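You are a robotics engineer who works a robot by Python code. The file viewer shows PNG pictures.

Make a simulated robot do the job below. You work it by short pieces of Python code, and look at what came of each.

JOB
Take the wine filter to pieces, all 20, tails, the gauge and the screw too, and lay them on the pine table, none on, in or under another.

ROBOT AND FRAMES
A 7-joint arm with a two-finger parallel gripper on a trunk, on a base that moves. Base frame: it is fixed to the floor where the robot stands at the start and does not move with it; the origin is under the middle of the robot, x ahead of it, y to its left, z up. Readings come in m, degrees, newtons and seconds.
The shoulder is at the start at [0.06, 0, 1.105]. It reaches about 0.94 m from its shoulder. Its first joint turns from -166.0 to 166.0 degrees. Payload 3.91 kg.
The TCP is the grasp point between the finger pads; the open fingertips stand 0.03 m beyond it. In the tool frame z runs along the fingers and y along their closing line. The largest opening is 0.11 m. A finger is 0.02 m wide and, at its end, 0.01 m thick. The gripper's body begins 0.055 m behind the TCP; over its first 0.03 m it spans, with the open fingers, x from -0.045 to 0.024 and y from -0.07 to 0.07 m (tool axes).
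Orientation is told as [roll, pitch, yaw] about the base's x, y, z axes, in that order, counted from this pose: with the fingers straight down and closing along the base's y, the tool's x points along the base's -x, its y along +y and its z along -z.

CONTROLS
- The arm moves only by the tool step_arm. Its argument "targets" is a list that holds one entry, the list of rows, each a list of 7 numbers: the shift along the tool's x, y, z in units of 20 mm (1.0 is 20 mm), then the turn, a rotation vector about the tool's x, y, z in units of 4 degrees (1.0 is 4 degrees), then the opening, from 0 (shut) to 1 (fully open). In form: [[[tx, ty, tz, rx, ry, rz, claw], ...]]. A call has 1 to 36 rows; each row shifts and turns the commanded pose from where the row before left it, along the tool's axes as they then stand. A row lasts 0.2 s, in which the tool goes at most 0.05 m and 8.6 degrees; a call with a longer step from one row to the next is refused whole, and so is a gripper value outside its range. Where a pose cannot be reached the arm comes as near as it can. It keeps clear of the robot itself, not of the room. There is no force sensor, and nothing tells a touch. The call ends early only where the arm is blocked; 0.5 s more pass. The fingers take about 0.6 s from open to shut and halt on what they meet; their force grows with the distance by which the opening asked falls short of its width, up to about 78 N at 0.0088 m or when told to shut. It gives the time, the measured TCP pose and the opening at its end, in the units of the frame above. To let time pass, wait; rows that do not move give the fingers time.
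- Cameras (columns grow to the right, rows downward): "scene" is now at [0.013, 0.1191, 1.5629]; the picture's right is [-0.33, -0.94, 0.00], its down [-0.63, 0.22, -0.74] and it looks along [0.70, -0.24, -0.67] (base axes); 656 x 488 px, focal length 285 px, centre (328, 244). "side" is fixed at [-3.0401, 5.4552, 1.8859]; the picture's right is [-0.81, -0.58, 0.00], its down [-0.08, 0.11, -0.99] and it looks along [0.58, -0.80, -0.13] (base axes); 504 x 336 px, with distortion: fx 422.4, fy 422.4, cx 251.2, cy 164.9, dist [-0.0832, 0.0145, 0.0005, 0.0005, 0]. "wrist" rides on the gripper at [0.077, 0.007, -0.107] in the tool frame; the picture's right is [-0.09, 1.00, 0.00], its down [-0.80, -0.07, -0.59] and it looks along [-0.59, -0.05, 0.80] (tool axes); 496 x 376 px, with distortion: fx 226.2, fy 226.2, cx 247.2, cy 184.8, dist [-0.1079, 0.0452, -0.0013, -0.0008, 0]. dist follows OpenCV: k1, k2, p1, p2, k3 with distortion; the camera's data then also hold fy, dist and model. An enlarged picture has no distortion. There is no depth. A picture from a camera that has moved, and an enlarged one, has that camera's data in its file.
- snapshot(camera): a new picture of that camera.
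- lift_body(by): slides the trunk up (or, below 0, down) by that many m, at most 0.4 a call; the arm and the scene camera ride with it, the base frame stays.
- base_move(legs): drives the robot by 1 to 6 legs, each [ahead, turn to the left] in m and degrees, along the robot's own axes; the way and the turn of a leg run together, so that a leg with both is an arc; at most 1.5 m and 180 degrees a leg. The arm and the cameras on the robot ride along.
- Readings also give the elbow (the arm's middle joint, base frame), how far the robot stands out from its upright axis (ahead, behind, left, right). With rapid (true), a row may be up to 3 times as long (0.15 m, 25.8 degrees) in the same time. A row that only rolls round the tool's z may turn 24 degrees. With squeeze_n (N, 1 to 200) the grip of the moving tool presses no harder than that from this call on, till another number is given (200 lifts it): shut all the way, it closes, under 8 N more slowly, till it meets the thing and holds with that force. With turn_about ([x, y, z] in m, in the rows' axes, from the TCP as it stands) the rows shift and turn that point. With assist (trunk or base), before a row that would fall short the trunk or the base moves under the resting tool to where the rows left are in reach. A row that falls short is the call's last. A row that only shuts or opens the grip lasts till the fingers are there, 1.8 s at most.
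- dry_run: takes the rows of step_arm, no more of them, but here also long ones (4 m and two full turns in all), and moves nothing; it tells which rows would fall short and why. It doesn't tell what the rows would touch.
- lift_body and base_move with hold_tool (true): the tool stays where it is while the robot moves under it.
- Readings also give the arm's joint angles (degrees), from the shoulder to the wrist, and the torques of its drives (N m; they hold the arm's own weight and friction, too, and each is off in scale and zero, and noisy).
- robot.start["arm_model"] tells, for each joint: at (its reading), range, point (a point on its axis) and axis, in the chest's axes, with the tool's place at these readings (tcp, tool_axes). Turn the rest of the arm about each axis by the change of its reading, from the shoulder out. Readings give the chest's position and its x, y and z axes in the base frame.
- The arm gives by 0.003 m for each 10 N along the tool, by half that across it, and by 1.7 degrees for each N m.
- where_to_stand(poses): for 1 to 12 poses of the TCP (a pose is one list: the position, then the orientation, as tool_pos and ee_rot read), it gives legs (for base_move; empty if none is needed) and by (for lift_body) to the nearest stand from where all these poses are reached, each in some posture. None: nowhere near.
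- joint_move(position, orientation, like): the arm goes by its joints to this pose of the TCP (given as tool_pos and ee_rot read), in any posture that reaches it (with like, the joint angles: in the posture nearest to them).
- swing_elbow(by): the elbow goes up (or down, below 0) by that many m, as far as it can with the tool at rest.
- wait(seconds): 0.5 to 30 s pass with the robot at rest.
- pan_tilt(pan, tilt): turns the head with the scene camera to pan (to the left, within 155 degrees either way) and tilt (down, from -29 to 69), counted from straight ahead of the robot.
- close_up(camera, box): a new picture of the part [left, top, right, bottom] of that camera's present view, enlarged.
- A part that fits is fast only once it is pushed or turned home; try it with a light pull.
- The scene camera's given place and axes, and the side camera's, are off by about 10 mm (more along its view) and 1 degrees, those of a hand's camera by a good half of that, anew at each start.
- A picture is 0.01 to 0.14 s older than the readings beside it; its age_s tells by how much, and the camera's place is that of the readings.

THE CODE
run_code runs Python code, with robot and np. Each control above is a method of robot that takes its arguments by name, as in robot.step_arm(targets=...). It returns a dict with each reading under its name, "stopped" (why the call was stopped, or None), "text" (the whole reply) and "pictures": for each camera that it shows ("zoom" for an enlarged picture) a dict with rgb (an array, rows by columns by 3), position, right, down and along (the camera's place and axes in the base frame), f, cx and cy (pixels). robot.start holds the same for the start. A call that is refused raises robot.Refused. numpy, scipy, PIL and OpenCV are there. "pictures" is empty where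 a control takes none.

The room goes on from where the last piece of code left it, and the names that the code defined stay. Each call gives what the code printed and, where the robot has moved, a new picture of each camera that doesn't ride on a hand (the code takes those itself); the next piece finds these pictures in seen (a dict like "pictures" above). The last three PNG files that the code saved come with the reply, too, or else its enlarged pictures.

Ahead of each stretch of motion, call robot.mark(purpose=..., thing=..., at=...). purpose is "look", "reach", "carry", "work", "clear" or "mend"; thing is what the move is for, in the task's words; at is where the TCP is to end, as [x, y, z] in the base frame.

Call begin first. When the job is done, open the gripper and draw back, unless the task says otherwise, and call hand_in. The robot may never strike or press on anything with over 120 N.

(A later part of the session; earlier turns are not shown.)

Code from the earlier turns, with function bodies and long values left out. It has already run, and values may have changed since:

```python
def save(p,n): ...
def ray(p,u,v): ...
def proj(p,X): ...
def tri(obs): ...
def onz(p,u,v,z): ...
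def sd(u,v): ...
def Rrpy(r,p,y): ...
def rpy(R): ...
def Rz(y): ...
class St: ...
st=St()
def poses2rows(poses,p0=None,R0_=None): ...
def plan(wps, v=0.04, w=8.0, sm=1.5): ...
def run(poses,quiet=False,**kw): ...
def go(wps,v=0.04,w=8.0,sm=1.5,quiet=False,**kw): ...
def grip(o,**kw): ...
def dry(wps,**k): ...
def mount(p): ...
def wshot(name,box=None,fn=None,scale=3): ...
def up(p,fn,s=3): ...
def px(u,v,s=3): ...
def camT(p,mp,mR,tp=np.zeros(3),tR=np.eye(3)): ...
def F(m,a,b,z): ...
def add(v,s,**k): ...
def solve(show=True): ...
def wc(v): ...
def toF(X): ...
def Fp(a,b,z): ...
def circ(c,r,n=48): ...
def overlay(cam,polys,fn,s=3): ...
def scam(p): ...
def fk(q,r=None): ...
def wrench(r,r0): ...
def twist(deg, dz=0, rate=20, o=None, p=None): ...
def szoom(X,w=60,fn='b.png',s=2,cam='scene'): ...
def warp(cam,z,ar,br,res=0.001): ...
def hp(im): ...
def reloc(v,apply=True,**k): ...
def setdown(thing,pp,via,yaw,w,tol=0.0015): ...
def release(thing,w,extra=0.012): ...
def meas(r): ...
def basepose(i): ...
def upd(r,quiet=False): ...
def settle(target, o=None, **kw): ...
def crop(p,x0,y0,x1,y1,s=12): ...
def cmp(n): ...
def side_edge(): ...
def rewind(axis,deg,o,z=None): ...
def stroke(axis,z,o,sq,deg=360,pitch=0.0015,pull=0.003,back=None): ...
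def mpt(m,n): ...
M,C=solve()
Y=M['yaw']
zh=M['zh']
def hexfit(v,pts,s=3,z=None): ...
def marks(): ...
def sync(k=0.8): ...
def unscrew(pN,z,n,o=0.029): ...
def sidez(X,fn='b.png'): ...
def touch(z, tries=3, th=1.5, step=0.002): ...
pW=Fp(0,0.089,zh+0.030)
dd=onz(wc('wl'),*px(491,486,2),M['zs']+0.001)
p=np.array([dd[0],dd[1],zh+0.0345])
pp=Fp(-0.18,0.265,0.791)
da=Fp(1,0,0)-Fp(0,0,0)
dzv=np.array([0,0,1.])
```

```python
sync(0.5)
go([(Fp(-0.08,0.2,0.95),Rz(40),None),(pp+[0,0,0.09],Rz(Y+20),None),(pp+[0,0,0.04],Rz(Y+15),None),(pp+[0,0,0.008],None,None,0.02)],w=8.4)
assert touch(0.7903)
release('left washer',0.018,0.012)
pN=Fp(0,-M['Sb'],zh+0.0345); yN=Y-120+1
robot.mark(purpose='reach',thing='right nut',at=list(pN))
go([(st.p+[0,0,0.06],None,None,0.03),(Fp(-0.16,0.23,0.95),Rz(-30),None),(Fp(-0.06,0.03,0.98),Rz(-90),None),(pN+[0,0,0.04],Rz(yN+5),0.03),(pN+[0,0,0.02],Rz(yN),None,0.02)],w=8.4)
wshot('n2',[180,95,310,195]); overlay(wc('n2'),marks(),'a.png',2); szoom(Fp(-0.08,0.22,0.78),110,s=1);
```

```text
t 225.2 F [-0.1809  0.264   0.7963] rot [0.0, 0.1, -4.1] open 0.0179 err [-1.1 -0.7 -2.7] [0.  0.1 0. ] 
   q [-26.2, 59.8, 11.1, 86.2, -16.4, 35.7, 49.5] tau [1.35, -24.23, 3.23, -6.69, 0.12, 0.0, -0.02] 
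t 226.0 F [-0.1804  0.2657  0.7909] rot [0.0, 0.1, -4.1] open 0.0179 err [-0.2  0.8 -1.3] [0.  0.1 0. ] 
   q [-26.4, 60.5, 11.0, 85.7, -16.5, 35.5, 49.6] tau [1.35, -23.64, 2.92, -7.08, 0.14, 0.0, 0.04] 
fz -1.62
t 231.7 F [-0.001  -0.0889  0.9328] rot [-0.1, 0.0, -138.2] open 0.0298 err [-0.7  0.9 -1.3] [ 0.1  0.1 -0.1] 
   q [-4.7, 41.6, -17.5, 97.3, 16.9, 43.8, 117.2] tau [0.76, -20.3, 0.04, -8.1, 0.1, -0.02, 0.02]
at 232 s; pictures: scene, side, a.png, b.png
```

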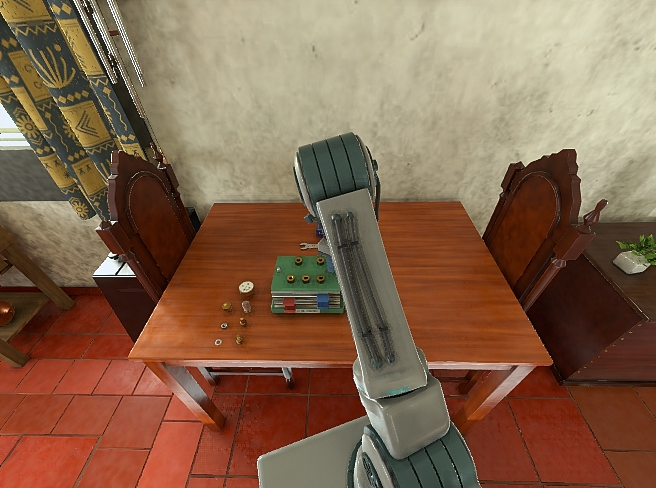

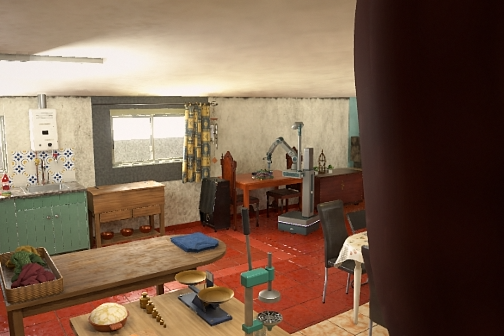

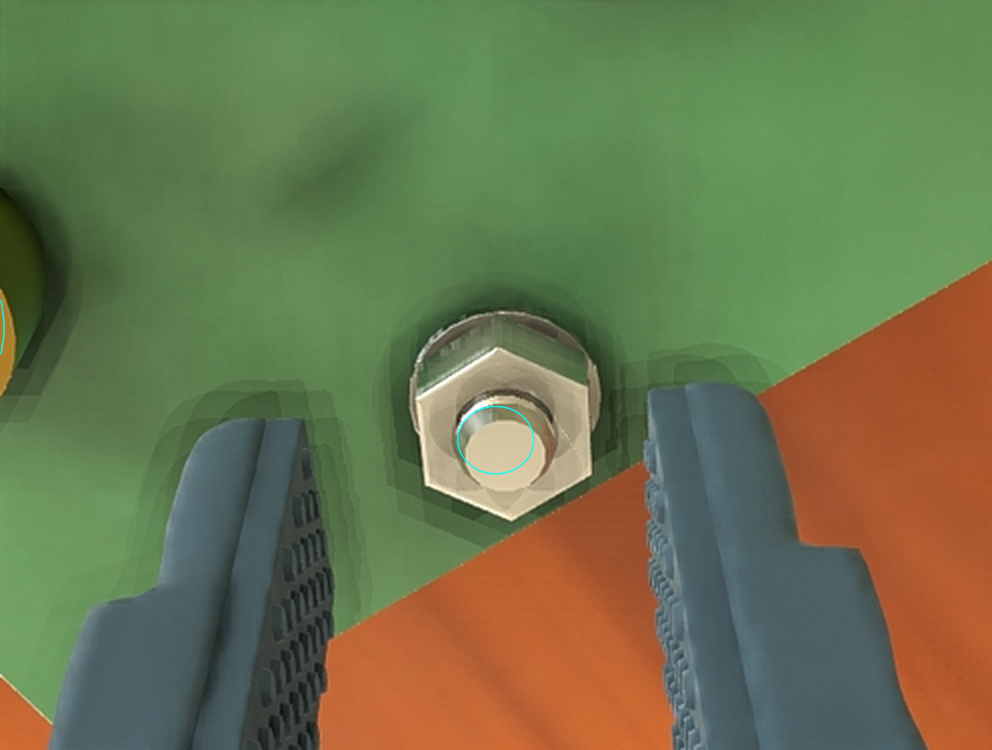

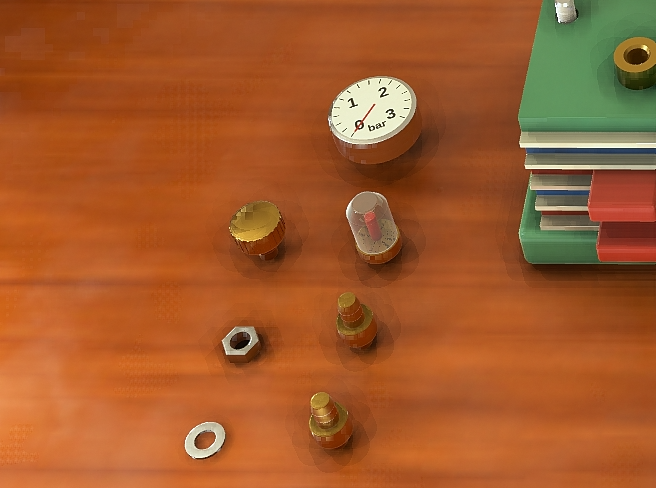

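```python
add('n2',2,studR=(503,454))
M,C=solve(); Y=M['yaw']; zh=M['zh']
dd=onz(wc('n2'),*px(503,454,2),0.8942); print(toF(dd))
pN=np.array([*(dd[:2]+Fp(0,-M['Sb'],0)[:2])/2,0.9142])
sync(); go([(pN,None,None,0.012)]); rfree=st.r; print((st.mp-pN)*1000)
settle(pN,0,squeeze_n=200); print(wrench(st.r,rfree),(st.mp-pN)*1000)
robot.mark(purpose='work',thing='right nut',at=list(pN+[0,0,0.012]))
run(twist(25,rate=4)[:-1]+twist(25,rate=4)[-1:],quiet=True)
run(twist(50,rate=8)); print(wrench(st.r,rfree))
wshot('t',[180,95,310,195],'a.png',2);
```

```text
{'x': 0.624, 'y': 0.009, 'yaw': -19.1874, 'Ha': 0.0692, 'Hb': 0.1044, 'zh': 0.88, 'Sb': 0.0895, 'zs': 0.8933, 'Ta': -0.0396, 'Tb': 0.0457, 'zt': 0.9241, 'Va': 0.036, 'Vb': -0.0417, 'zv': 0.9144, 'Ga': 0.0348, 'Gb': 0.0291, 'zg': 0.9256, 'zgl': 0.9341, 'Pa': 0.0765, 'Pb': 0.1044, 'z1': 0.8677, 'dzs': 0.0179, 'fw': 0.0092}
sd [0.0004 0.0004 0.1587 0.0002 0.0003 0.0008] mount [0.4814 0.7602 2.8323] [-0.5311 -0.0036 -0.4631] [0.4855 0.3916 0.5265] scene [ 5.4586  1.6383 -7.752 ] [ 1.2622 -0.0854  1.0727] 
poses [[ 0.5 -0.3  0.  -0.7  0.6 -0.3]
 [ 0.3  0.2  0.3  0.3  0.5 -2.7]
 [ 0.1 -0.2  0.7  0.3 -0.4  0.4]
 [-0.2 -0.4  0.4  0.6 -1.4 -1.3]
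 [-0.7 -0.1 -0.3 -0.4  0.   0.7]
 [ 0.4  0.3 -0.   0.3  0.1  1.4]
 [ 0.   0.5 -0.2  0.1 -0.  -0. ]
 [-1.1 -0.7 -0.5 -0.1  0.1  0. ]
 [ 0.3  1.1 -0.4  0.2 -0.1  0. ]]
[(('w0b', 'hNR'), array([0.6, 2.7])), (('w0b', 'studR'), array([2.5, 2.4])), (('w0b', 'gauge'), array([-0.1,  2.4])), (('sz0', 'hNR'), array([0.5, 2.2])), (('sz0', 'hNL'), array([-0.3,  1.9])), (('dz', 'vent'), array([ 3. , -0.3])), (('dz', 'hNL'), array([-3. ,  3.2])), (('g1', 'tailR'), array([-0.5, -1.9])), (('g1', 'glass'), array([0.2, 2.4])), (('g1f', 'studL'), array([2.3, 1.8])), (('i1', 'studL'), array([3.6, 1.4])), (('i1', 'glass'), array([-0.1, -3.8])), (('j1', 'studL'), array([ 2.3, -1.8])), (('j1', 'sockR'), array([-0.4,  3.1])), (('j1', 'sockL'), array([-1.1,  3. ])), (('f1a', (-0.01, -0.0301, 0.03)), array([ 0.4, -2.2])), (('f1a', (0.01, 0.0301, 0.03)), array([-1.8,  0.2])), (('f0', (-0.01, -0.0551, 0.03)), array([0.3, 2.7])), (('g1', (0.01, 0.0156, 0.03)), array([-2.6,  0.5]))] 73.4362454035054
[ 0.0003 -0.0891  0.8942]
t 232.7 F [ 0.     -0.089   0.9141] rot [-0.1, -0.1, -138.0] open 0.0298 err [ 0.   0.4 -0.1] [0.  0.1 0.1] 
   q [-4.2, 43.6, -16.9, 97.2, 17.6, 41.9, 116.4] tau [1.62, -20.83, -0.2, -7.95, 0.24, 0.02, -0.02] 
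[ 0.0165  0.3721 -0.149 ]
t 233.4 F [ 0.0004 -0.0892  0.9141] rot [0.0, 0.0, -138.1] open 0.0157 err [ 0.3  0.3 -0.2] [0. 0. 0.] 
   q [-4.2, 43.6, -16.9, 97.2, 17.6, 41.8, 116.5] tau [0.67, -20.79, 0.14, -6.96, 0.28, 0.15, -0.03] 
[-3.78  1.97  0.1  -0.34 -0.67  0.  ] [ 0.2792  0.0362 -0.053 ]
t 237.1 F [-0.001  -0.0898  0.9145] rot [-0.1, 0.1, -63.3] open 0.0157 err [-1.2  0.2  0.2] [ 0.   0.1 -0.2] 
   q [8.5, 42.2, 0.6, 97.5, -0.4, 40.4, 55.6] tau [3.31, -21.85, 0.43, -8.81, -0.4, -0.01, 0.0] 
[ 1.26 -1.31  1.87 -0.43  0.32  0.02]
at 237 s; pictures: scene, side, a.png
```

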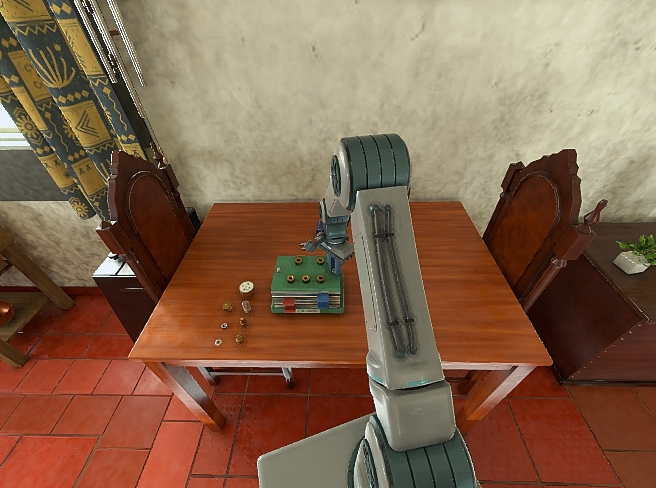

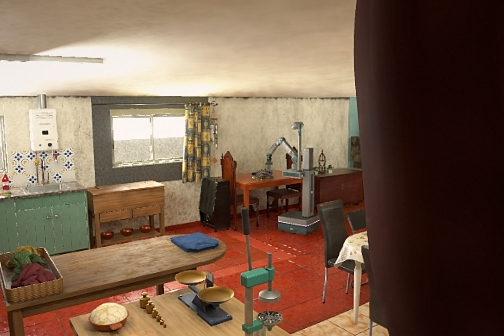

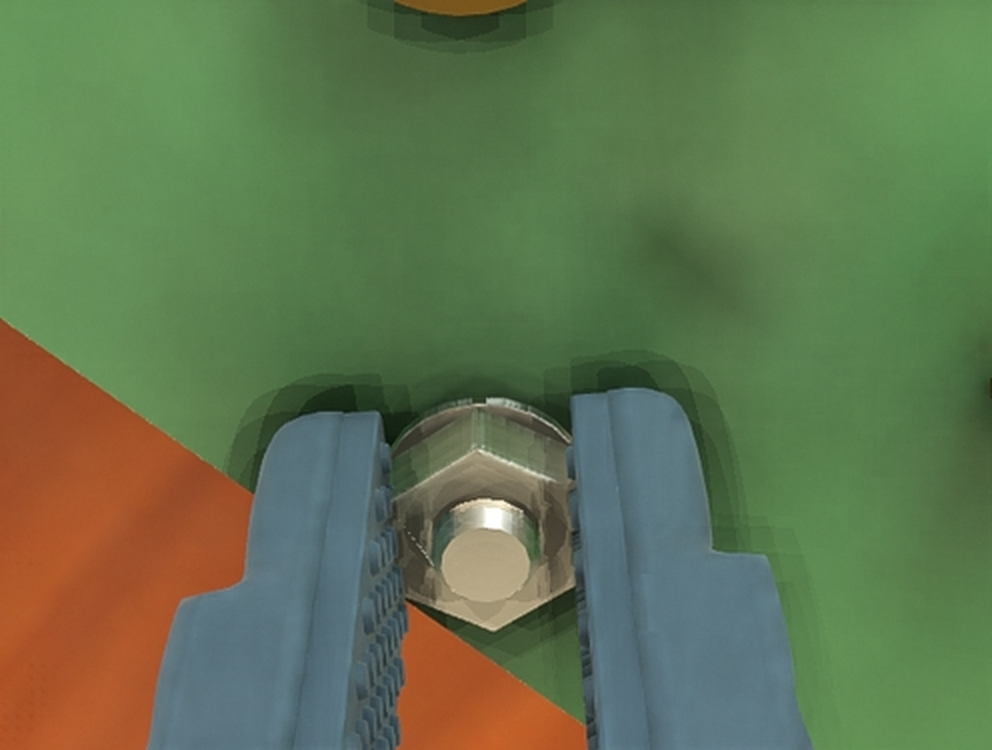

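```python
run(twist(235,rate=23,dz=0.0012),squeeze_n=45)
pN=Fp(0,-0.0893,0)
z=unscrew(pN,0.9158,6)
sidez(Fp(0,-0.0885,0.89)); wshot('t',[180,95,310,195],'a.png',2);
```

```text
t 240.0 F [ 0.001  -0.0899  0.9154] rot [0.2, 0.2, 172.1] open 0.016 err [ 0.6 -0.5 -0.1] [-0.2 -0.2  0.2] 
   q [43.6, 56.3, 53.7, 97.3, -54.3, 55.9, -140.9] tau [1.45, -20.69, 8.59, -5.81, 0.47, 0.46, 0.01] 
t 244.7 F [-0.0004 -0.0895  0.9164] rot [0.0, 0.1, 171.6] open 0.029 err [-0.4 -0.1  0.6] [-0.  -0.1 -0.3] 
   q [-12.5, 45.7, -29.0, 97.4, 29.6, 44.7, 157.8] tau [1.03, -19.94, -1.36, -7.54, 0.22, 0.14, -0.01] 
t 249.7 F [-0.0007 -0.0904  0.9177] rot [0.1, -0.2, 171.7] open 0.0161 err [-1.3 -0.8 -2. ] [-0.1  0.2 -0.2] 
   q [44.0, 56.5, 54.5, 97.3, -54.5, 56.9, -140.3] tau [1.49, -24.31, 9.89, -9.25, -0.26, -0.05, 0.02] 
rise 1.5 of 4.3 tau2 -24.31
t 254.2 F [-0.0008 -0.0893  0.9186] rot [-0.1, 0.0, 171.2] open 0.0289 err [-0.7  0.3  1.3] [ 0.1 -0.  -0.7] 
   q [-12.7, 45.5, -29.2, 97.4, 29.7, 45.0, 158.0] tau [1.86, -20.06, -1.63, -7.84, 0.06, 0.01, -0.02] 
t 259.3 F [ 0.0008 -0.0899  0.9193] rot [0.2, 0.0, 171.8] open 0.0161 err [ 0.  -0.6 -1.2] [-0.2  0.  -0.1] 
   q [43.9, 56.1, 54.4, 97.2, -54.1, 56.8, -140.7] tau [2.03, -23.82, 10.33, -9.04, -0.18, -0.19, 0.05] 
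rise 1.3 of 4.3 tau2 -23.82
t 263.7 F [ 0.0013 -0.0902  0.9208] rot [-0.2, 0.2, 171.5] open 0.0289 err [ 1.  -1.3  2. ] [ 0.2 -0.2 -0.4] 
   q [-12.3, 45.1, -28.7, 97.4, 29.2, 44.9, 158.1] tau [1.18, -19.98, -1.74, -7.18, 0.21, 0.1, -0.02] 
t 268.8 F [-0.0016 -0.0909  0.92  ] rot [0.2, -0.1, 172.1] open 0.0158 err [-1.3 -2.  -1.4] [-0.2  0.1  0.2] 
   q [44.2, 56.3, 54.9, 97.6, -54.6, 57.0, -140.6] tau [0.46, -23.01, 11.24, -8.37, 0.29, -0.38, 0.02] 
rise 0.5 of 4.3 tau2 -23.01
t 273.8 F [ 0.0012 -0.0904  0.9223] rot [0.0, -0.1, 171.6] open 0.029 err [ 0.8 -1.4  2. ] [ 0.   0.1 -0.3] 
   q [-11.7, 44.8, -27.9, 97.2, 27.8, 45.1, 159.1] tau [1.15, -20.54, -1.71, -7.58, 0.06, 0.11, 0.04] 
t 278.9 F [-0.0014 -0.0899  0.9219] rot [0.1, 0.0, 171.9] open 0.0161 err [-0.9 -1.2 -1.1] [-0.1  0.   0. ] 
   q [44.4, 56.1, 55.3, 97.6, -54.4, 57.3, -140.3] tau [0.37, -23.07, 11.24, -7.74, 0.22, -0.61, 0.03] 
rise 1.7 of 4.3 tau2 -23.07
t 283.4 F [-0.0018 -0.0887  0.9225] rot [-0.2, 0.2, 171.5] open 0.0292 err [-1.6  1.2  0.7] [ 0.2 -0.2 -0.4] 
   q [-11.5, 44.3, -27.3, 97.7, 27.5, 44.6, 159.3] tau [1.62, -20.73, -1.35, -7.84, 0.08, 0.11, -0.02] 
t 288.5 F [ 0.0012 -0.0902  0.9283] rot [0.2, 0.1, 172.0] open 0.0157 err [-0.4 -0.3  2.8] [-0.2 -0.1  0.1] 
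   q [44.7, 56.1, 56.0, 96.9, -54.3, 58.2, -140.9] tau [0.92, -20.34, 7.71, -6.46, 0.23, -0.04, 0.07] 
rise 6.5 of 4.3 tau2 -20.34
free? 0.9232999999999997
at 288 s; pictures: scene, side, b.png, a.png
```

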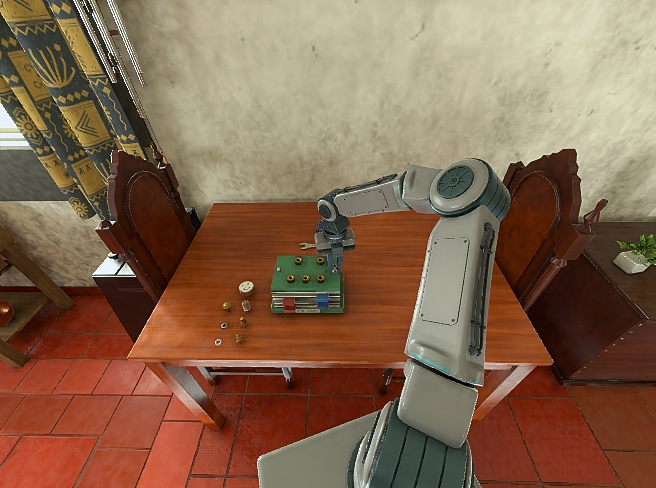

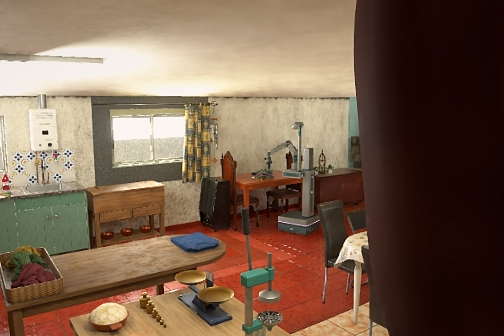

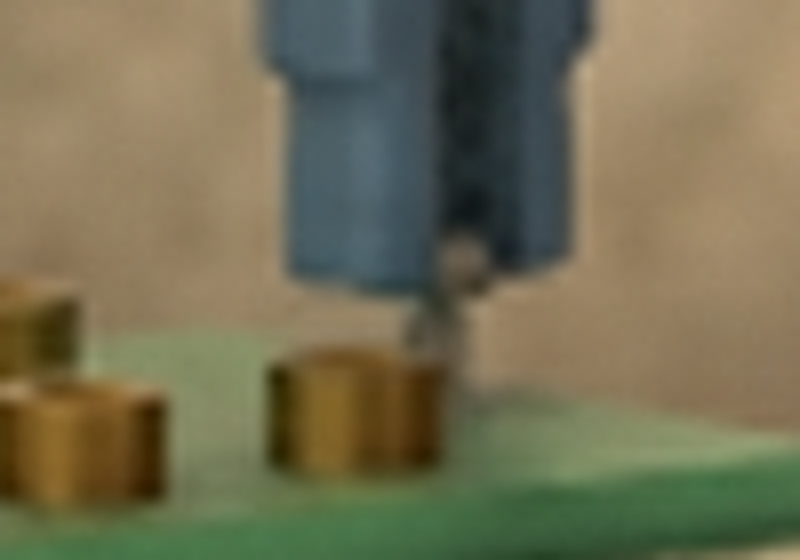

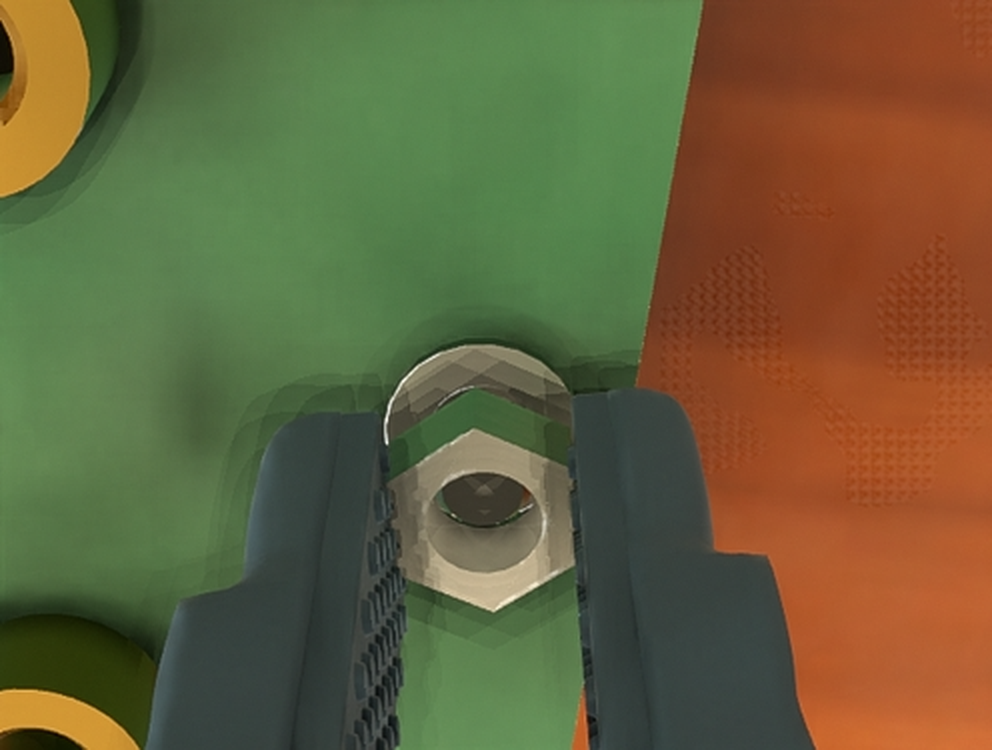

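```python
pp=Fp(-0.008,0.28,0.7915)
robot.mark(purpose='carry',thing='right nut',at=list(pp))
sync(0.5)
wp=[(st.p+[0,0,0.03],Rz(166),None,0.015),(Fp(-0.008,0.2,0.96),Rz(110),None),(pp+[0,0,0.11],Rz(85),None),(pp+[0,0,0.05],Rz(Y+90),None),(pp+[0,0,0.010],None,None,0.02)]
dry(wp,w=8.4)
go(wp,w=8.4)
assert touch(0.7908)
release('right nut',0.016,0.012)
pW=Fp(0,-0.0893,0.9112)
robot.mark(purpose='reach',thing='right washer',at=list(pW))
go([(st.p+[0,0,0.07],None,None,0.03),(Fp(-0.005,0.24,0.955),None,0.031),(pW+[0,0,0.05],Rz(Y+90),None),(pW+[0,0,0.016],None,None,0.02)])
wshot('wr',[180,95,310,195]); overlay(wc('wr'),marks()+[circ(Fp(0,-M['Sb'],zh+0.002),0.01)],'a.png',2); szoom(Fp(-0.08,0.22,0.78),110,s=1);
```

```text
every row is in reach
t 292.5 F [-0.0073  0.2795  0.8028] rot [-0.2, -0.2, 70.8] open 0.0157 err [ 0.5 -0.7  1.3] [ 0.1 -0.3 -0. ] 
   q [-12.5, 81.4, 32.9, 40.9, -36.5, 64.2, -35.1] tau [1.41, -27.79, 5.17, -7.75, 0.26, 0.04, -0.04] 
t 293.2 F [-0.0074  0.2798  0.7931] rot [-0.1, -0.1, 70.8] open 0.0157 err [ 0.5 -0.4  3.2] [ 0.1 -0.1 -0. ] 
   q [-12.9, 82.8, 32.7, 39.5, -36.5, 64.0, -35.5] tau [0.87, -26.3, 4.43, -7.65, 0.1, -0.08, 0.03] 
fz -3.41
t 298.6 F [ 0.0003 -0.0893  0.9266] rot [0.0, 0.2, 70.9] open 0.0307 err [ 0.3 -0.1 -0.6] [-0.2  0.1  0.1] 
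   q [33.5, 47.1, 36.8, 97.1, -36.3, 48.3, -51.4] tau [0.97, -19.95, 5.48, -7.04, 0.08, 0.01, 0.05]
at 299 s; pictures: scene, side, a.png, b.png
```

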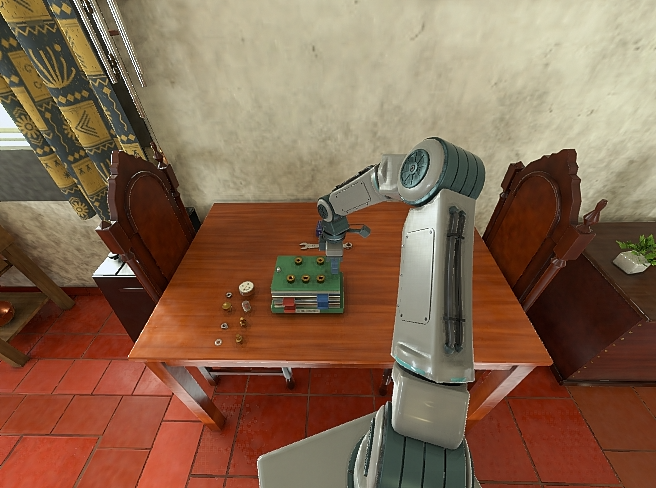

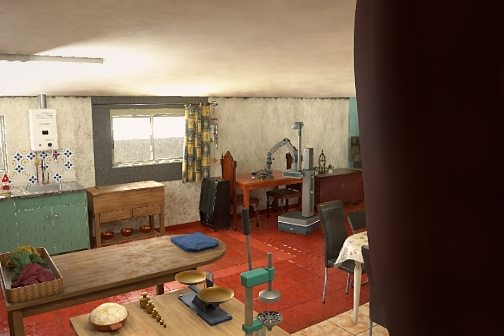

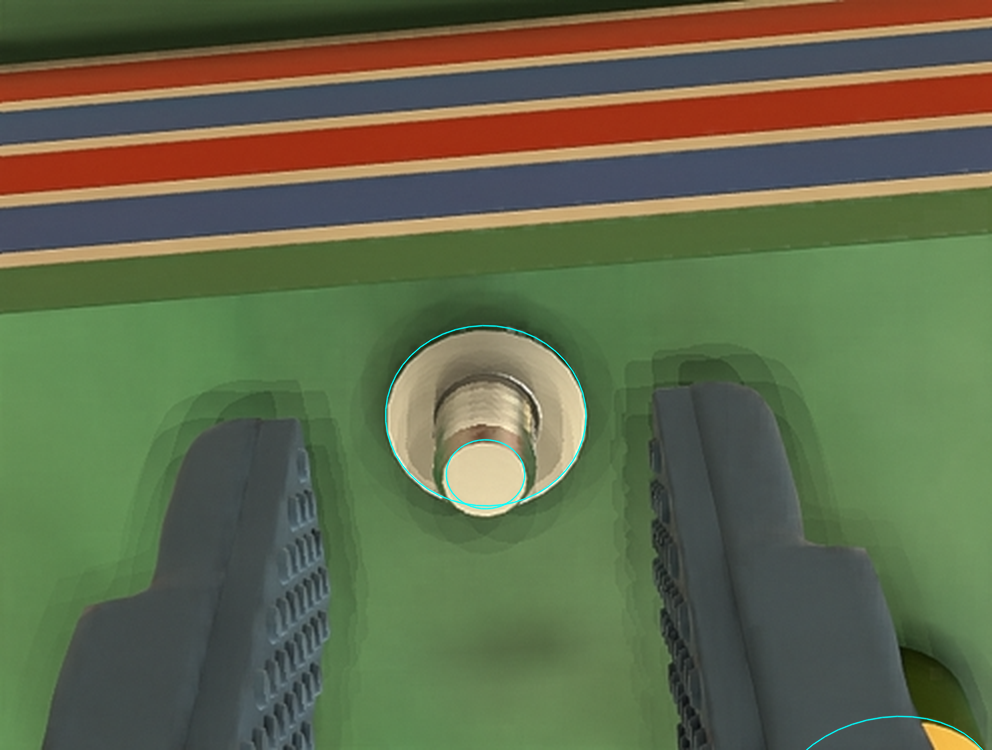

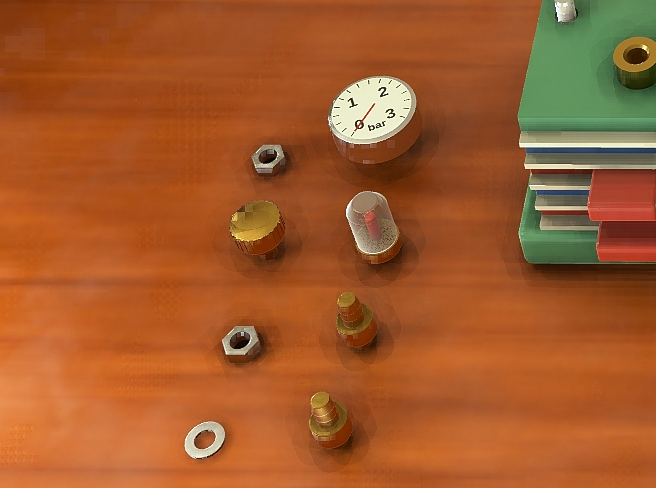

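```python
add('wr',2,studR=(485,480))
dd=onz(wc('wr'),*px(485,480,2),M['zs']+0.0008); print(toF(dd))
sync(0.9)
p=np.array([dd[0],dd[1],0.9145])
go([(p,None,None,0.008)],sm=1); sync(0.5); p[2]=st.p[2]; st_t=p.copy()
r0=st.r; p[2]=0.9098
go([(p,None,None,0.004)],sm=1); w=wrench(st.r,r0); print(w); assert w[2]<-1.5
grip(0,squeeze_n=20)
wshot('t',[200,110,290,180],'a.png',2);
```

```text
[ 0.     -0.0894  0.8941]
t 299.5 F [-0.0001 -0.091   0.9154] rot [0.0, 0.1, 70.8] open 0.0307 err [-0.7 -1.5  0.9] [-0.1  0.  -0. ] 
   q [33.2, 48.1, 36.0, 97.4, -36.9, 47.1, -50.9] tau [0.8, -20.56, 5.37, -6.81, 0.04, 0.01, 0.05] 
t 300.3 F [-0.0004 -0.0901  0.9127] rot [0.0, 0.2, 70.8] open 0.0307 err [-0.6 -0.5  2.9] [-0.2  0.1 -0. ] 
   q [32.9, 48.4, 35.8, 97.4, -37.2, 46.8, -50.7] tau [-0.06, -17.36, 5.44, -6.38, 0.22, -0.35, 0.08] 
[ 4.47  1.28 -6.38  0.1   0.66 -0.03]
t 301.7 F [ 0.0003 -0.0896  0.9129] rot [0.0, 0.0, 70.9] open 0.0178 err [ 0.2 -0.3  3.1] [0.  0.  0.1] 
   q [33.0, 48.4, 35.9, 97.3, -37.1, 46.7, -50.8] tau [0.88, -17.71, 5.07, -5.88, 0.23, 0.03, 0.02]
at 302 s; pictures: scene, side, a.png
```

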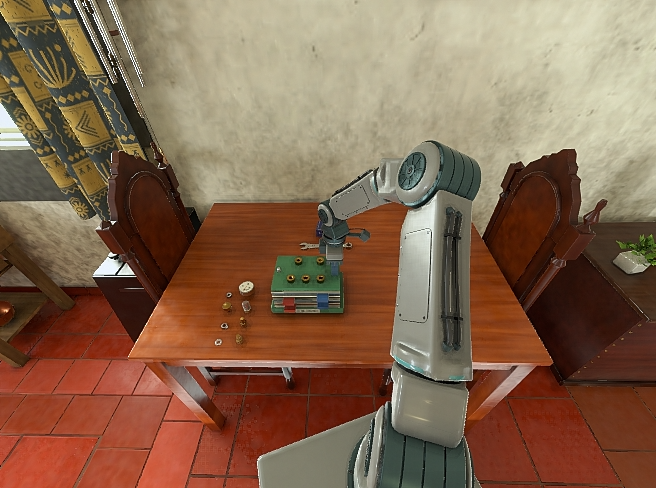

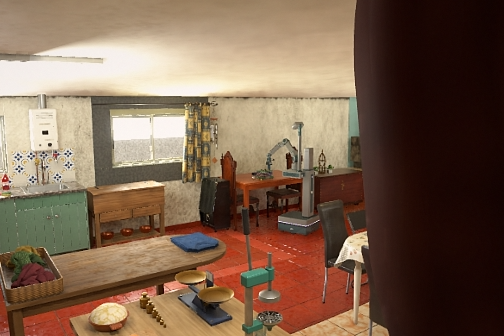

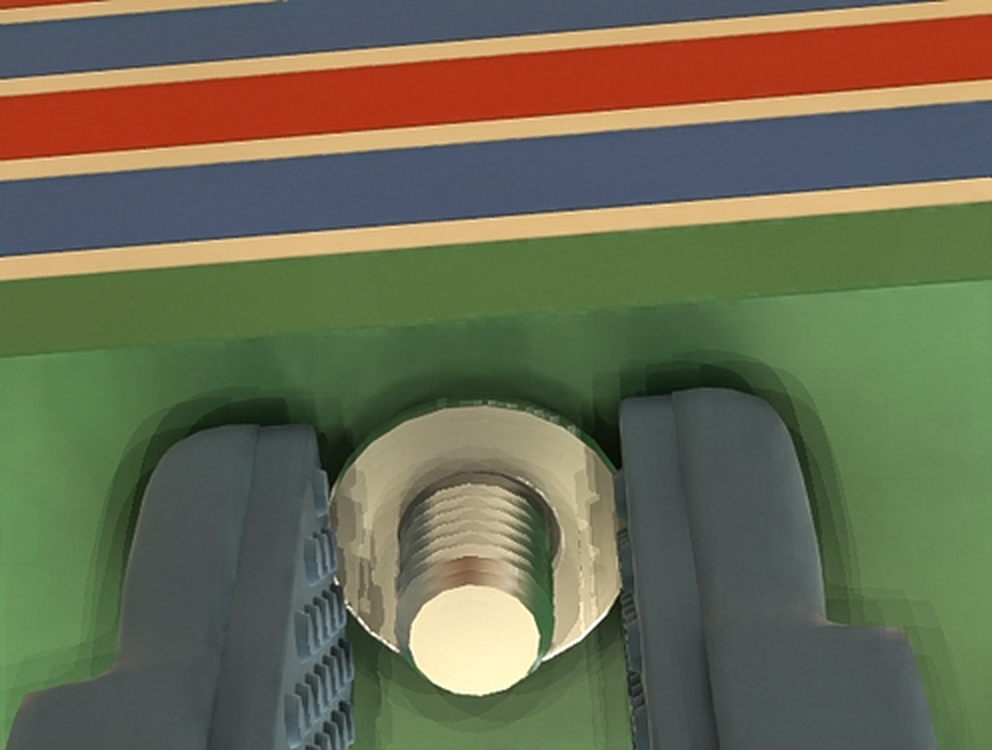

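```python
da=Fp(1,0,0)-Fp(0,0,0); db=Fp(0,1,0)-Fp(0,0,0)
pp=Fp(-0.19,0.145,0.7915)
robot.mark(purpose='carry',thing='right washer',at=list(pp))
go([(st.p+da*0.0003+dzv*0.004,None,None,0.003),(st.p+da*0.0003+dzv*0.019,None,None,0.005),(st.p+dzv*0.045,None,None,0.015),(Fp(-0.17,0.12,0.955),None,None),(pp+[0,0,0.12],None,None),(pp+[0,0,0.04],None,None),(pp+[0,0,0.008],None,None,0.02)],sm=1.2)
wshot('t',[200,110,290,180],'b.png',1); assert st.r['opening']>0.016
assert touch(0.7905)
release('right washer',0.018,0.011)
g1=np.array([M['Ta'],0]); g2=np.array([M['Ga'],M['Gb']]); mid=(g1+g2)/2; ang=np.degrees(np.arctan2(*(g2-g1)[::-1])); print(mid,ang,np.linalg.norm(g2-g1))
pH=Fp(*mid,0.914); yH=Y+ang+90
robot.mark(purpose='reach',thing='head plate',at=list(pH))
go([(st.p+[0,0,0.07],None,None,0.03),(Fp(-0.17,0.13,0.95),None,0.05),(pH+[0,0,0.045],Rz(yH),0.11),(pH+[0,0,0.022],None,None,0.02)])
wshot('hd',[110,70,380,250]); overlay(wc('hd'),marks(),'a.png',2);
```

```text
t 306.0 F [-0.1908  0.1444  0.7992] rot [0.0, 0.1, 70.9] open 0.0178 err [-0.9 -0.3 -0.3] [-0.1  0.   0.1] 
   q [-6.1, 54.1, 25.1, 108.4, -46.5, 28.4, -6.5] tau [1.53, -20.8, 4.68, -4.84, 0.14, 0.03, 0.02] 
t 306.8 F [-0.19    0.1443  0.7911] rot [0.0, 0.1, 70.9] open 0.0178 err [-0.2 -0.7  0.3] [-0.1  0.   0.1] 
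   q [-6.6, 55.1, 24.4, 107.8, -46.9, 27.8, -6.3] tau [1.78, -20.19, 4.62, -5.31, 0.13, 0.11, -0.04] 
fz -1.52
[-0.0024  0.0146] 21.389331294953653 0.0799056059203679
t 310.8 F [-0.0005  0.0145  0.9363] rot [0.3, 0.1, 92.2] open 0.108 err [ 1.7 -0.7  0.3] [-0.1  0.3 -0. ] 
   q [24.9, 51.3, 42.2, 90.1, -39.9, 54.9, -61.5] tau [1.05, -21.33, 6.23, -7.31, 0.06, -0.01, 0.05]
at 311 s; pictures: scene, side, b.png, a.png
```

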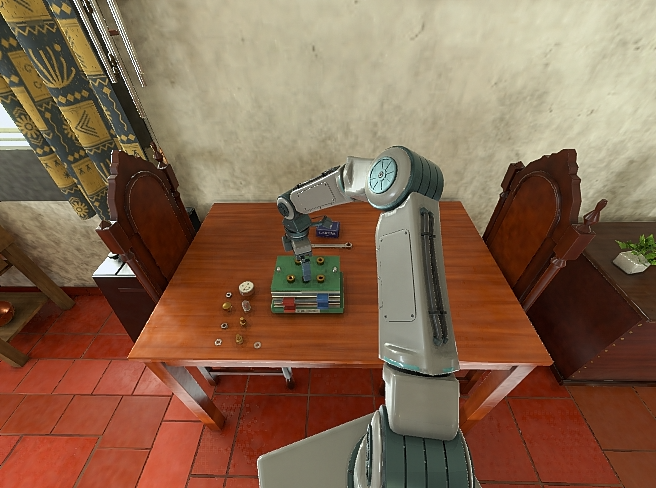

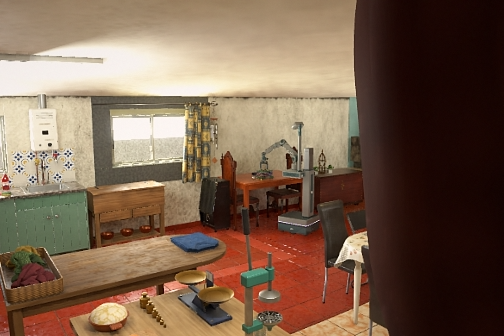

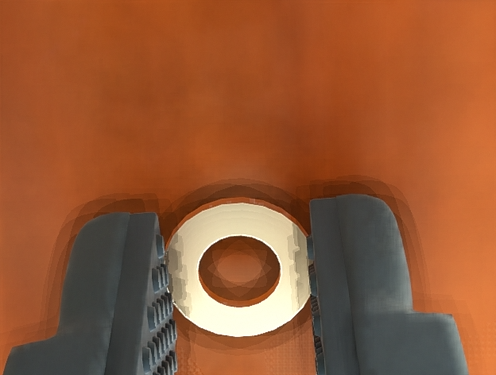

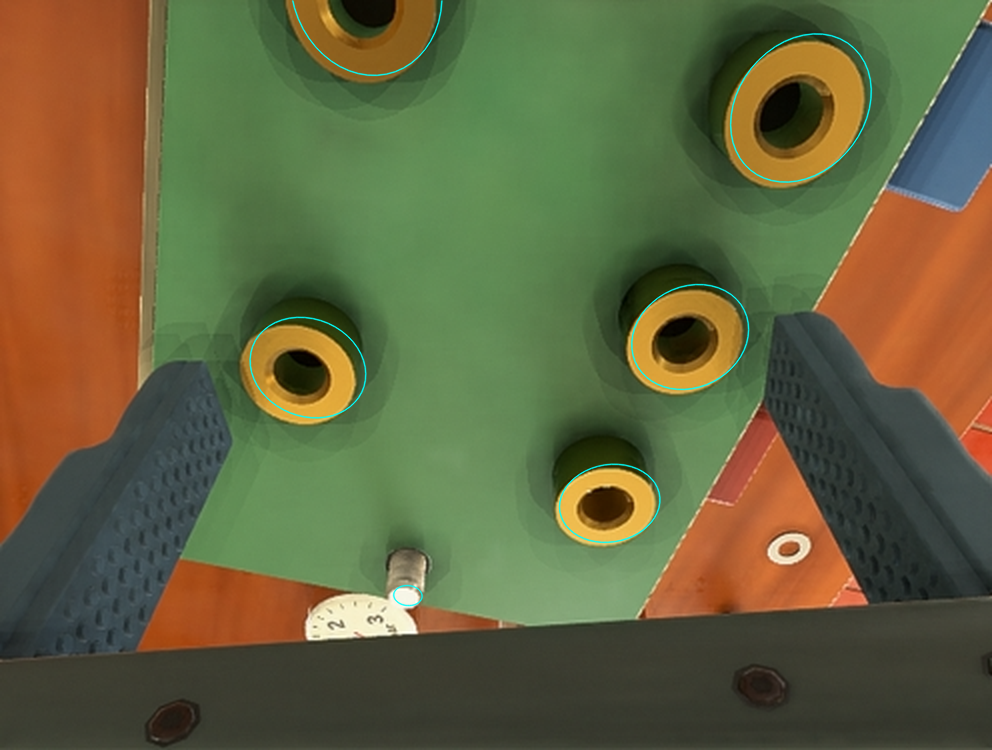

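```python
c=wc('hd'); q1=onz(c,*px(302,374,2),zh+0.0148); q2=onz(c,*px(685,341,2),zh+0.0148); print(toF(q1),toF(q2),np.linalg.norm(q1-q2))
pH=(q1+q2)/2; pH[2]=0.9145
sync(1.0)
go([(pH+[0,0,0.016],None,0.11,0.004)],sm=1); print((st.mp-pH)*1000)
wshot('t',[110,70,380,250],'a.png',2);
```

```text
[0.0358 0.0301 0.8948] [-0.0386  0.0004  0.8948] 0.08006748680459995
t 311.8 F [-0.0029  0.0152  0.9307] rot [0.3, 0.1, 92.2] open 0.108 err [-1.5  0.4  0.2] [-0.1  0.3 -0. ] 
   q [24.6, 51.6, 41.8, 90.6, -40.2, 54.1, -61.1] tau [1.53, -21.57, 6.38, -7.19, 0.11, 0.06, -0.01] 
[-1.4518  0.4171 16.1995]
at 312 s; pictures: scene, side, a.png
```

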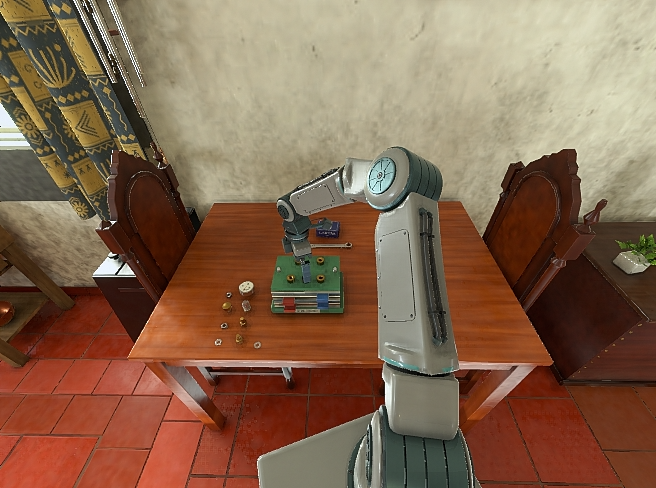

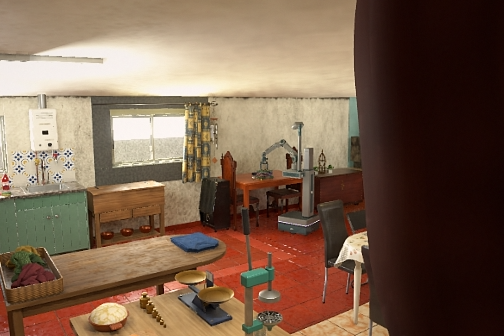

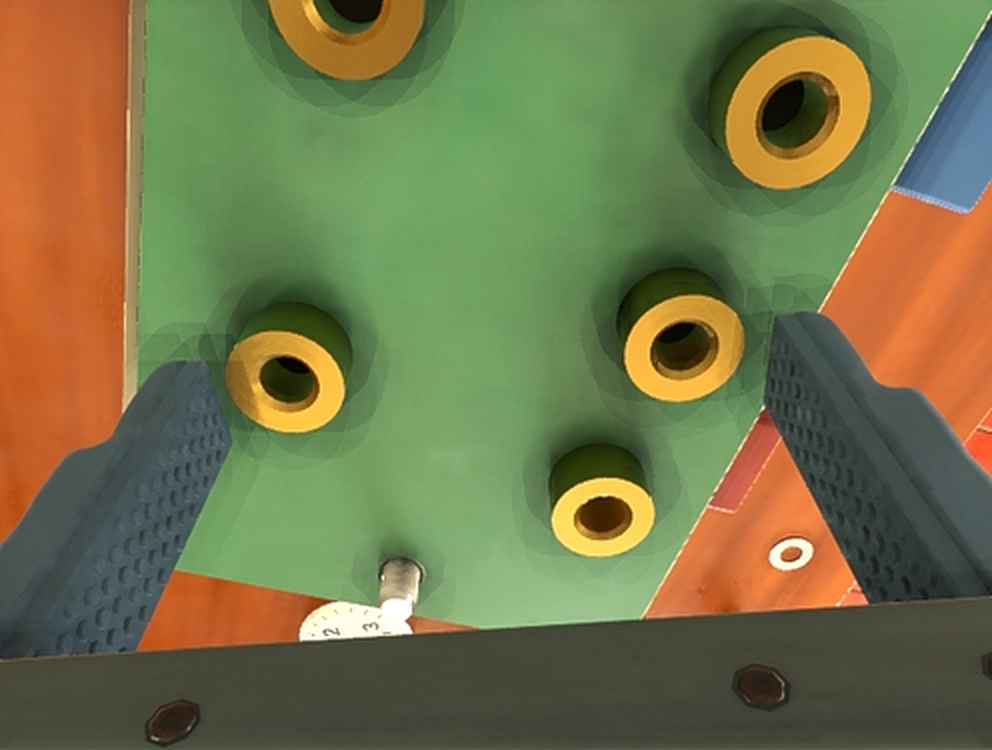

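```python
r0=st.r; ty=st.R[:,1]; p=st.p-ty*0.0018; 
go([(p-[0,0,0.002],None,None,0.002),(p-[0,0,0.009],None,None,0.004)],sm=1); w=wrench(st.r,r0); print(w)
if w[2]>-3:
    go([(st.p-[0,0,0.007],None,None,0.005)],sm=1); print(wrench(st.r,r0))
    rfree=st.r; grip(0,squeeze_n=70); print(wrench(st.r,rfree))
wshot('t',[110,70,380,250],'a.png',2);
```

```text
t 312.9 F [-0.0013  0.0157  0.9221] rot [0.3, 0.1, 92.2] open 0.108 err [-1.6  0.4  0.6] [-0.1  0.3 -0. ] 
   q [24.1, 52.6, 41.2, 90.1, -40.7, 53.5, -60.9] tau [0.82, -20.91, 6.36, -7.55, 0.18, 0.14, 0.03] 
[ 3.74  1.38 -1.1  -0.29  0.86 -0.04]
t 313.9 F [-0.0021  0.0159  0.9138] rot [0.3, 0.1, 92.2] open 0.108 err [-2.3  0.7 -0.7] [-0.1  0.3 -0. ] 
   q [23.8, 53.1, 40.7, 90.4, -41.1, 52.6, -60.5] tau [1.6, -21.47, 6.49, -7.08, 0.12, 0.04, 0.03] 
[-0.47  0.04 -0.14  0.   -0.12 -0.04]
t 314.4 F [-0.0022  0.0158  0.9138] rot [0.3, 0.1, 92.2] open 0.1038 err [-2.4  0.7 -0.7] [-0.1  0.3 -0. ] 
   q [23.8, 53.1, 40.7, 90.4, -41.1, 52.7, -60.5] tau [1.16, -21.18, 6.33, -7.37, 0.16, 0.08, 0.0] 
[ 2.44  0.63 -0.55 -0.12  0.57  0.03]
at 314 s; pictures: scene, side, a.png
```

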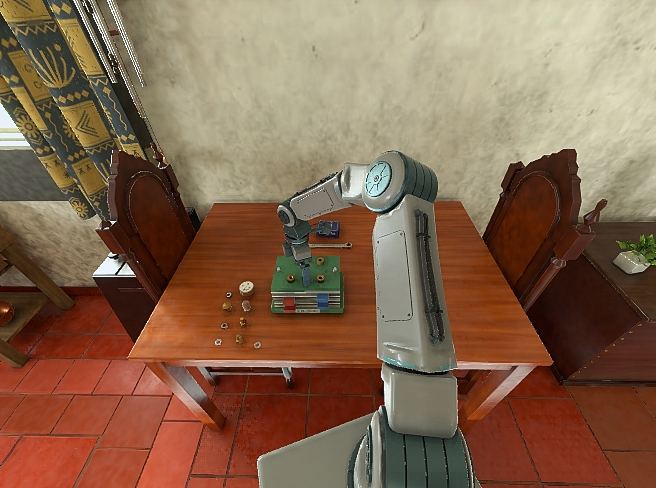

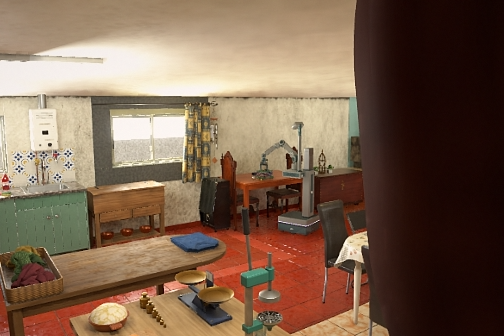

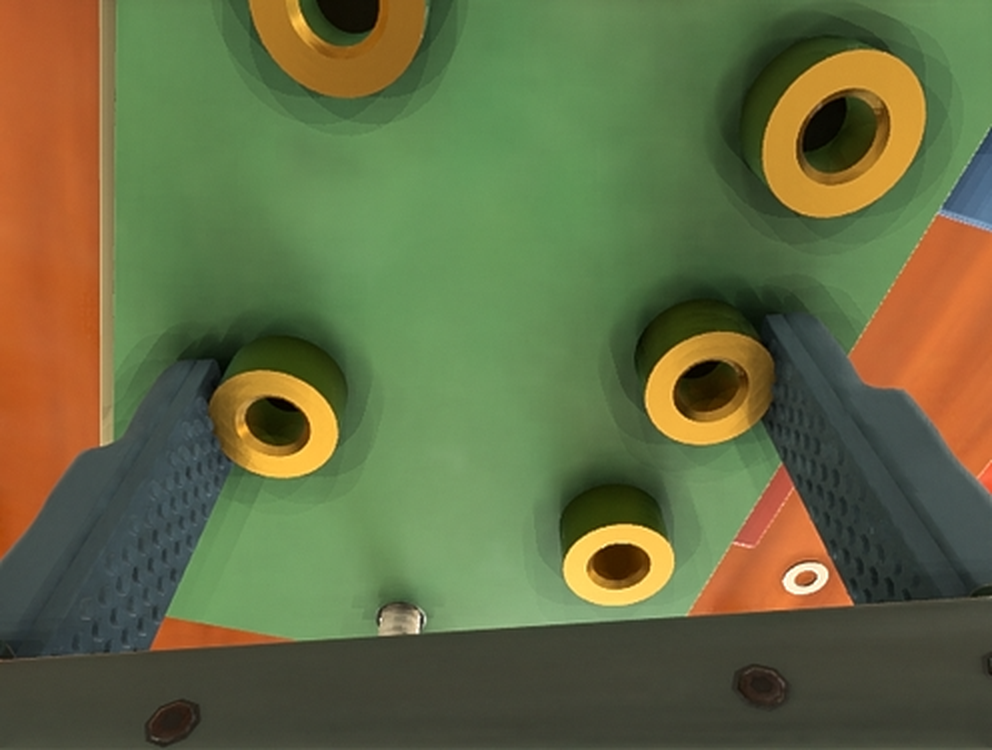

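```python
robot.mark(purpose='carry',thing='head plate',at=list(Fp(-0.12,-0.58,0.806)))
rfree=st.r
run([(st.p,st.R,0)]+plan([(st.p+[0,0,0.012],None,0,0.004)],sm=1)); w=wrench(st.r,rfree); print(w)
if w[2]<14:
    go([(st.p+[0,0,0.022],None,None,0.006),(st.p+[0,0,0.04],None,None,0.012)],sm=1); print(wrench(st.r,rfree))
wshot('t',[110,70,380,250],'a.png',2); z=szoom(Fp(0,0,0.88),22,'c.png',2,'side')
```

```text
t 316.2 F [-0.0014  0.0174  0.9263] rot [-0.2, -0.1, 92.1] open 0.1038 err [-1.1  2.  -0.2] [ 0.1 -0.2 -0.1] 
   q [24.2, 51.9, 41.3, 90.6, -40.4, 53.2, -60.9] tau [1.97, -24.56, 7.46, -9.3, 0.01, 0.09, -0.03] 
[ 0.68 -1.22  6.71  0.14  0.07  0.03]
t 317.9 F [-0.0007  0.0158  0.9661] rot [-0.2, -0.1, 92.1] open 0.1038 err [-1.   0.2 -0.4] [ 0.1 -0.2 -0.1] 
   q [26.2, 49.3, 44.7, 89.6, -39.1, 57.6, -62.0] tau [1.58, -24.18, 7.97, -9.65, 0.12, 0.16, -0.01] 
[ 2.91 -0.22  6.83  0.03  0.66  0.02]
at 318 s; pictures: scene, side, a.png, c.png
```

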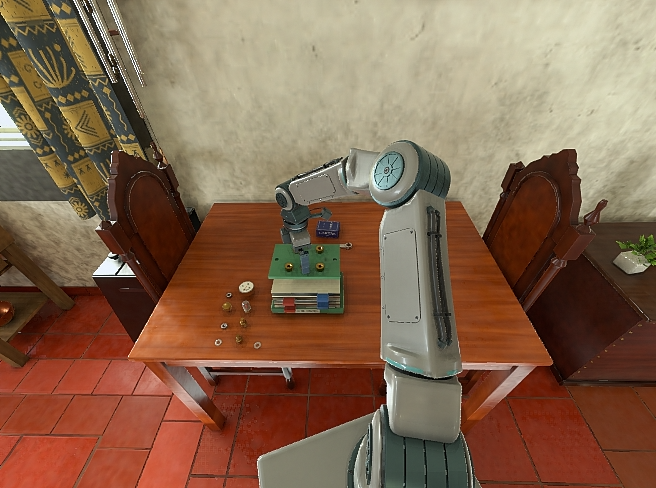

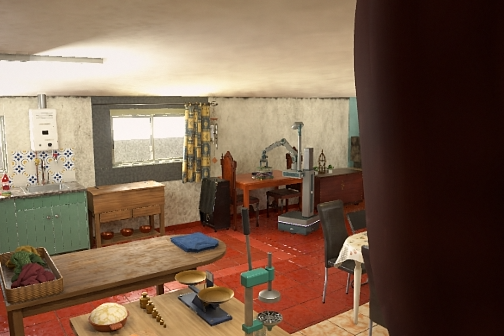

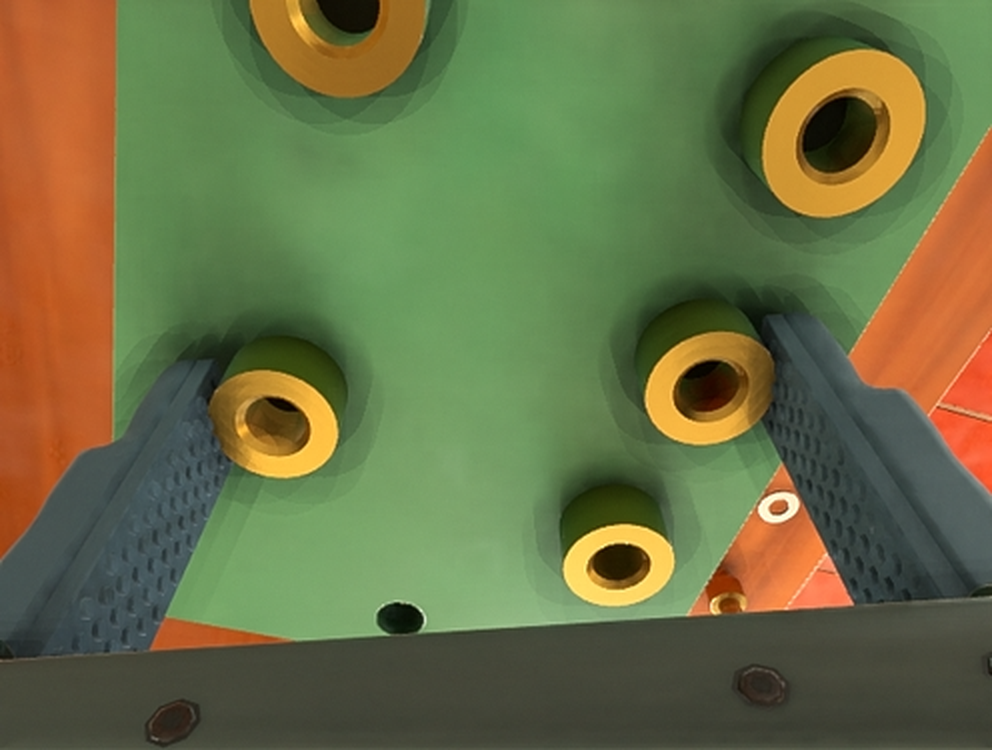

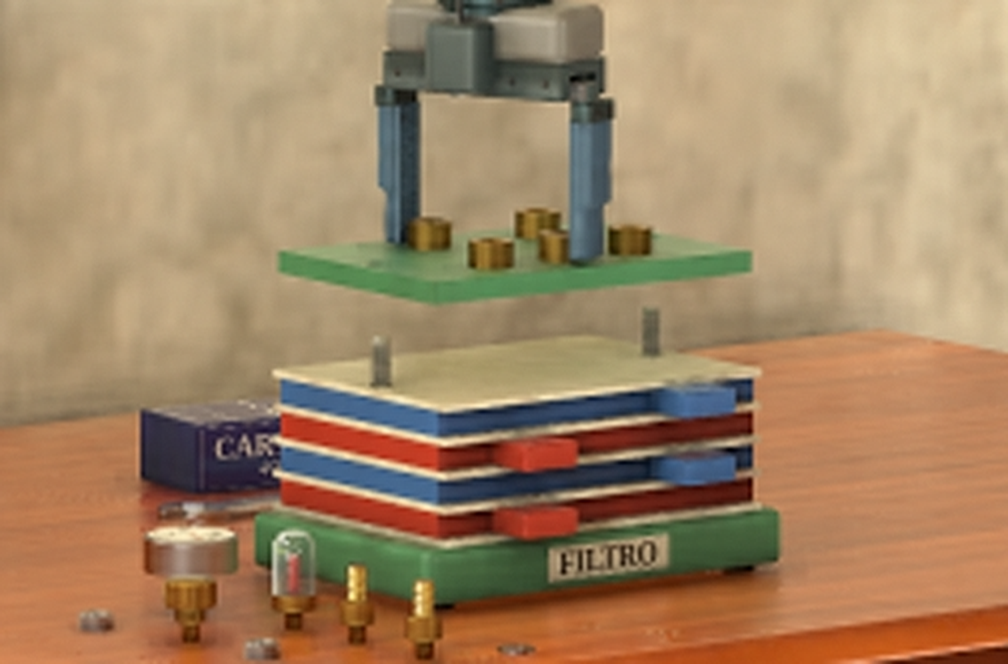

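```python
sync(0.7)
off=np.array([0.0158,0.0022])   # TCP from the head's centre after a -90 deg turn
pp=Fp(-0.108+off[0],-0.612+off[1],0.805); yP=yH-90
robot.mark(purpose='carry',thing='head plate',at=list(pp))
wp=[(Fp(-0.03,-0.2,0.975),Rz(yH-28),None),(Fp(-0.085,-0.52,0.93),Rz(yH-78),None),(pp+[0,0,0.05],Rz(yP),None),(pp+[0,0,0.010],None,None,0.018)]
dry(wp); go(wp,v=0.036,w=7,sm=2)
z=szoom(Fp(0,0,0.83),95,'a.png',2); z=szoom(Fp(-0.1,-0.6,0.78),24,'c.png',1,'side')
```

```text
every row is in reach
t 323.0 F [-0.0932 -0.6098  0.8164] rot [-0.4, 0.1, 2.2] open 0.1038 err [-0.9  0.3  1.4] [-0.4  0.1 -0. ] 
   q [74.1, 61.1, 18.3, 80.5, -24.6, 42.1, -48.5] tau [1.3, -28.79, 4.79, -9.05, 0.09, 0.19, 0.03]
at 323 s; pictures: scene, side, a.png, c.png
```

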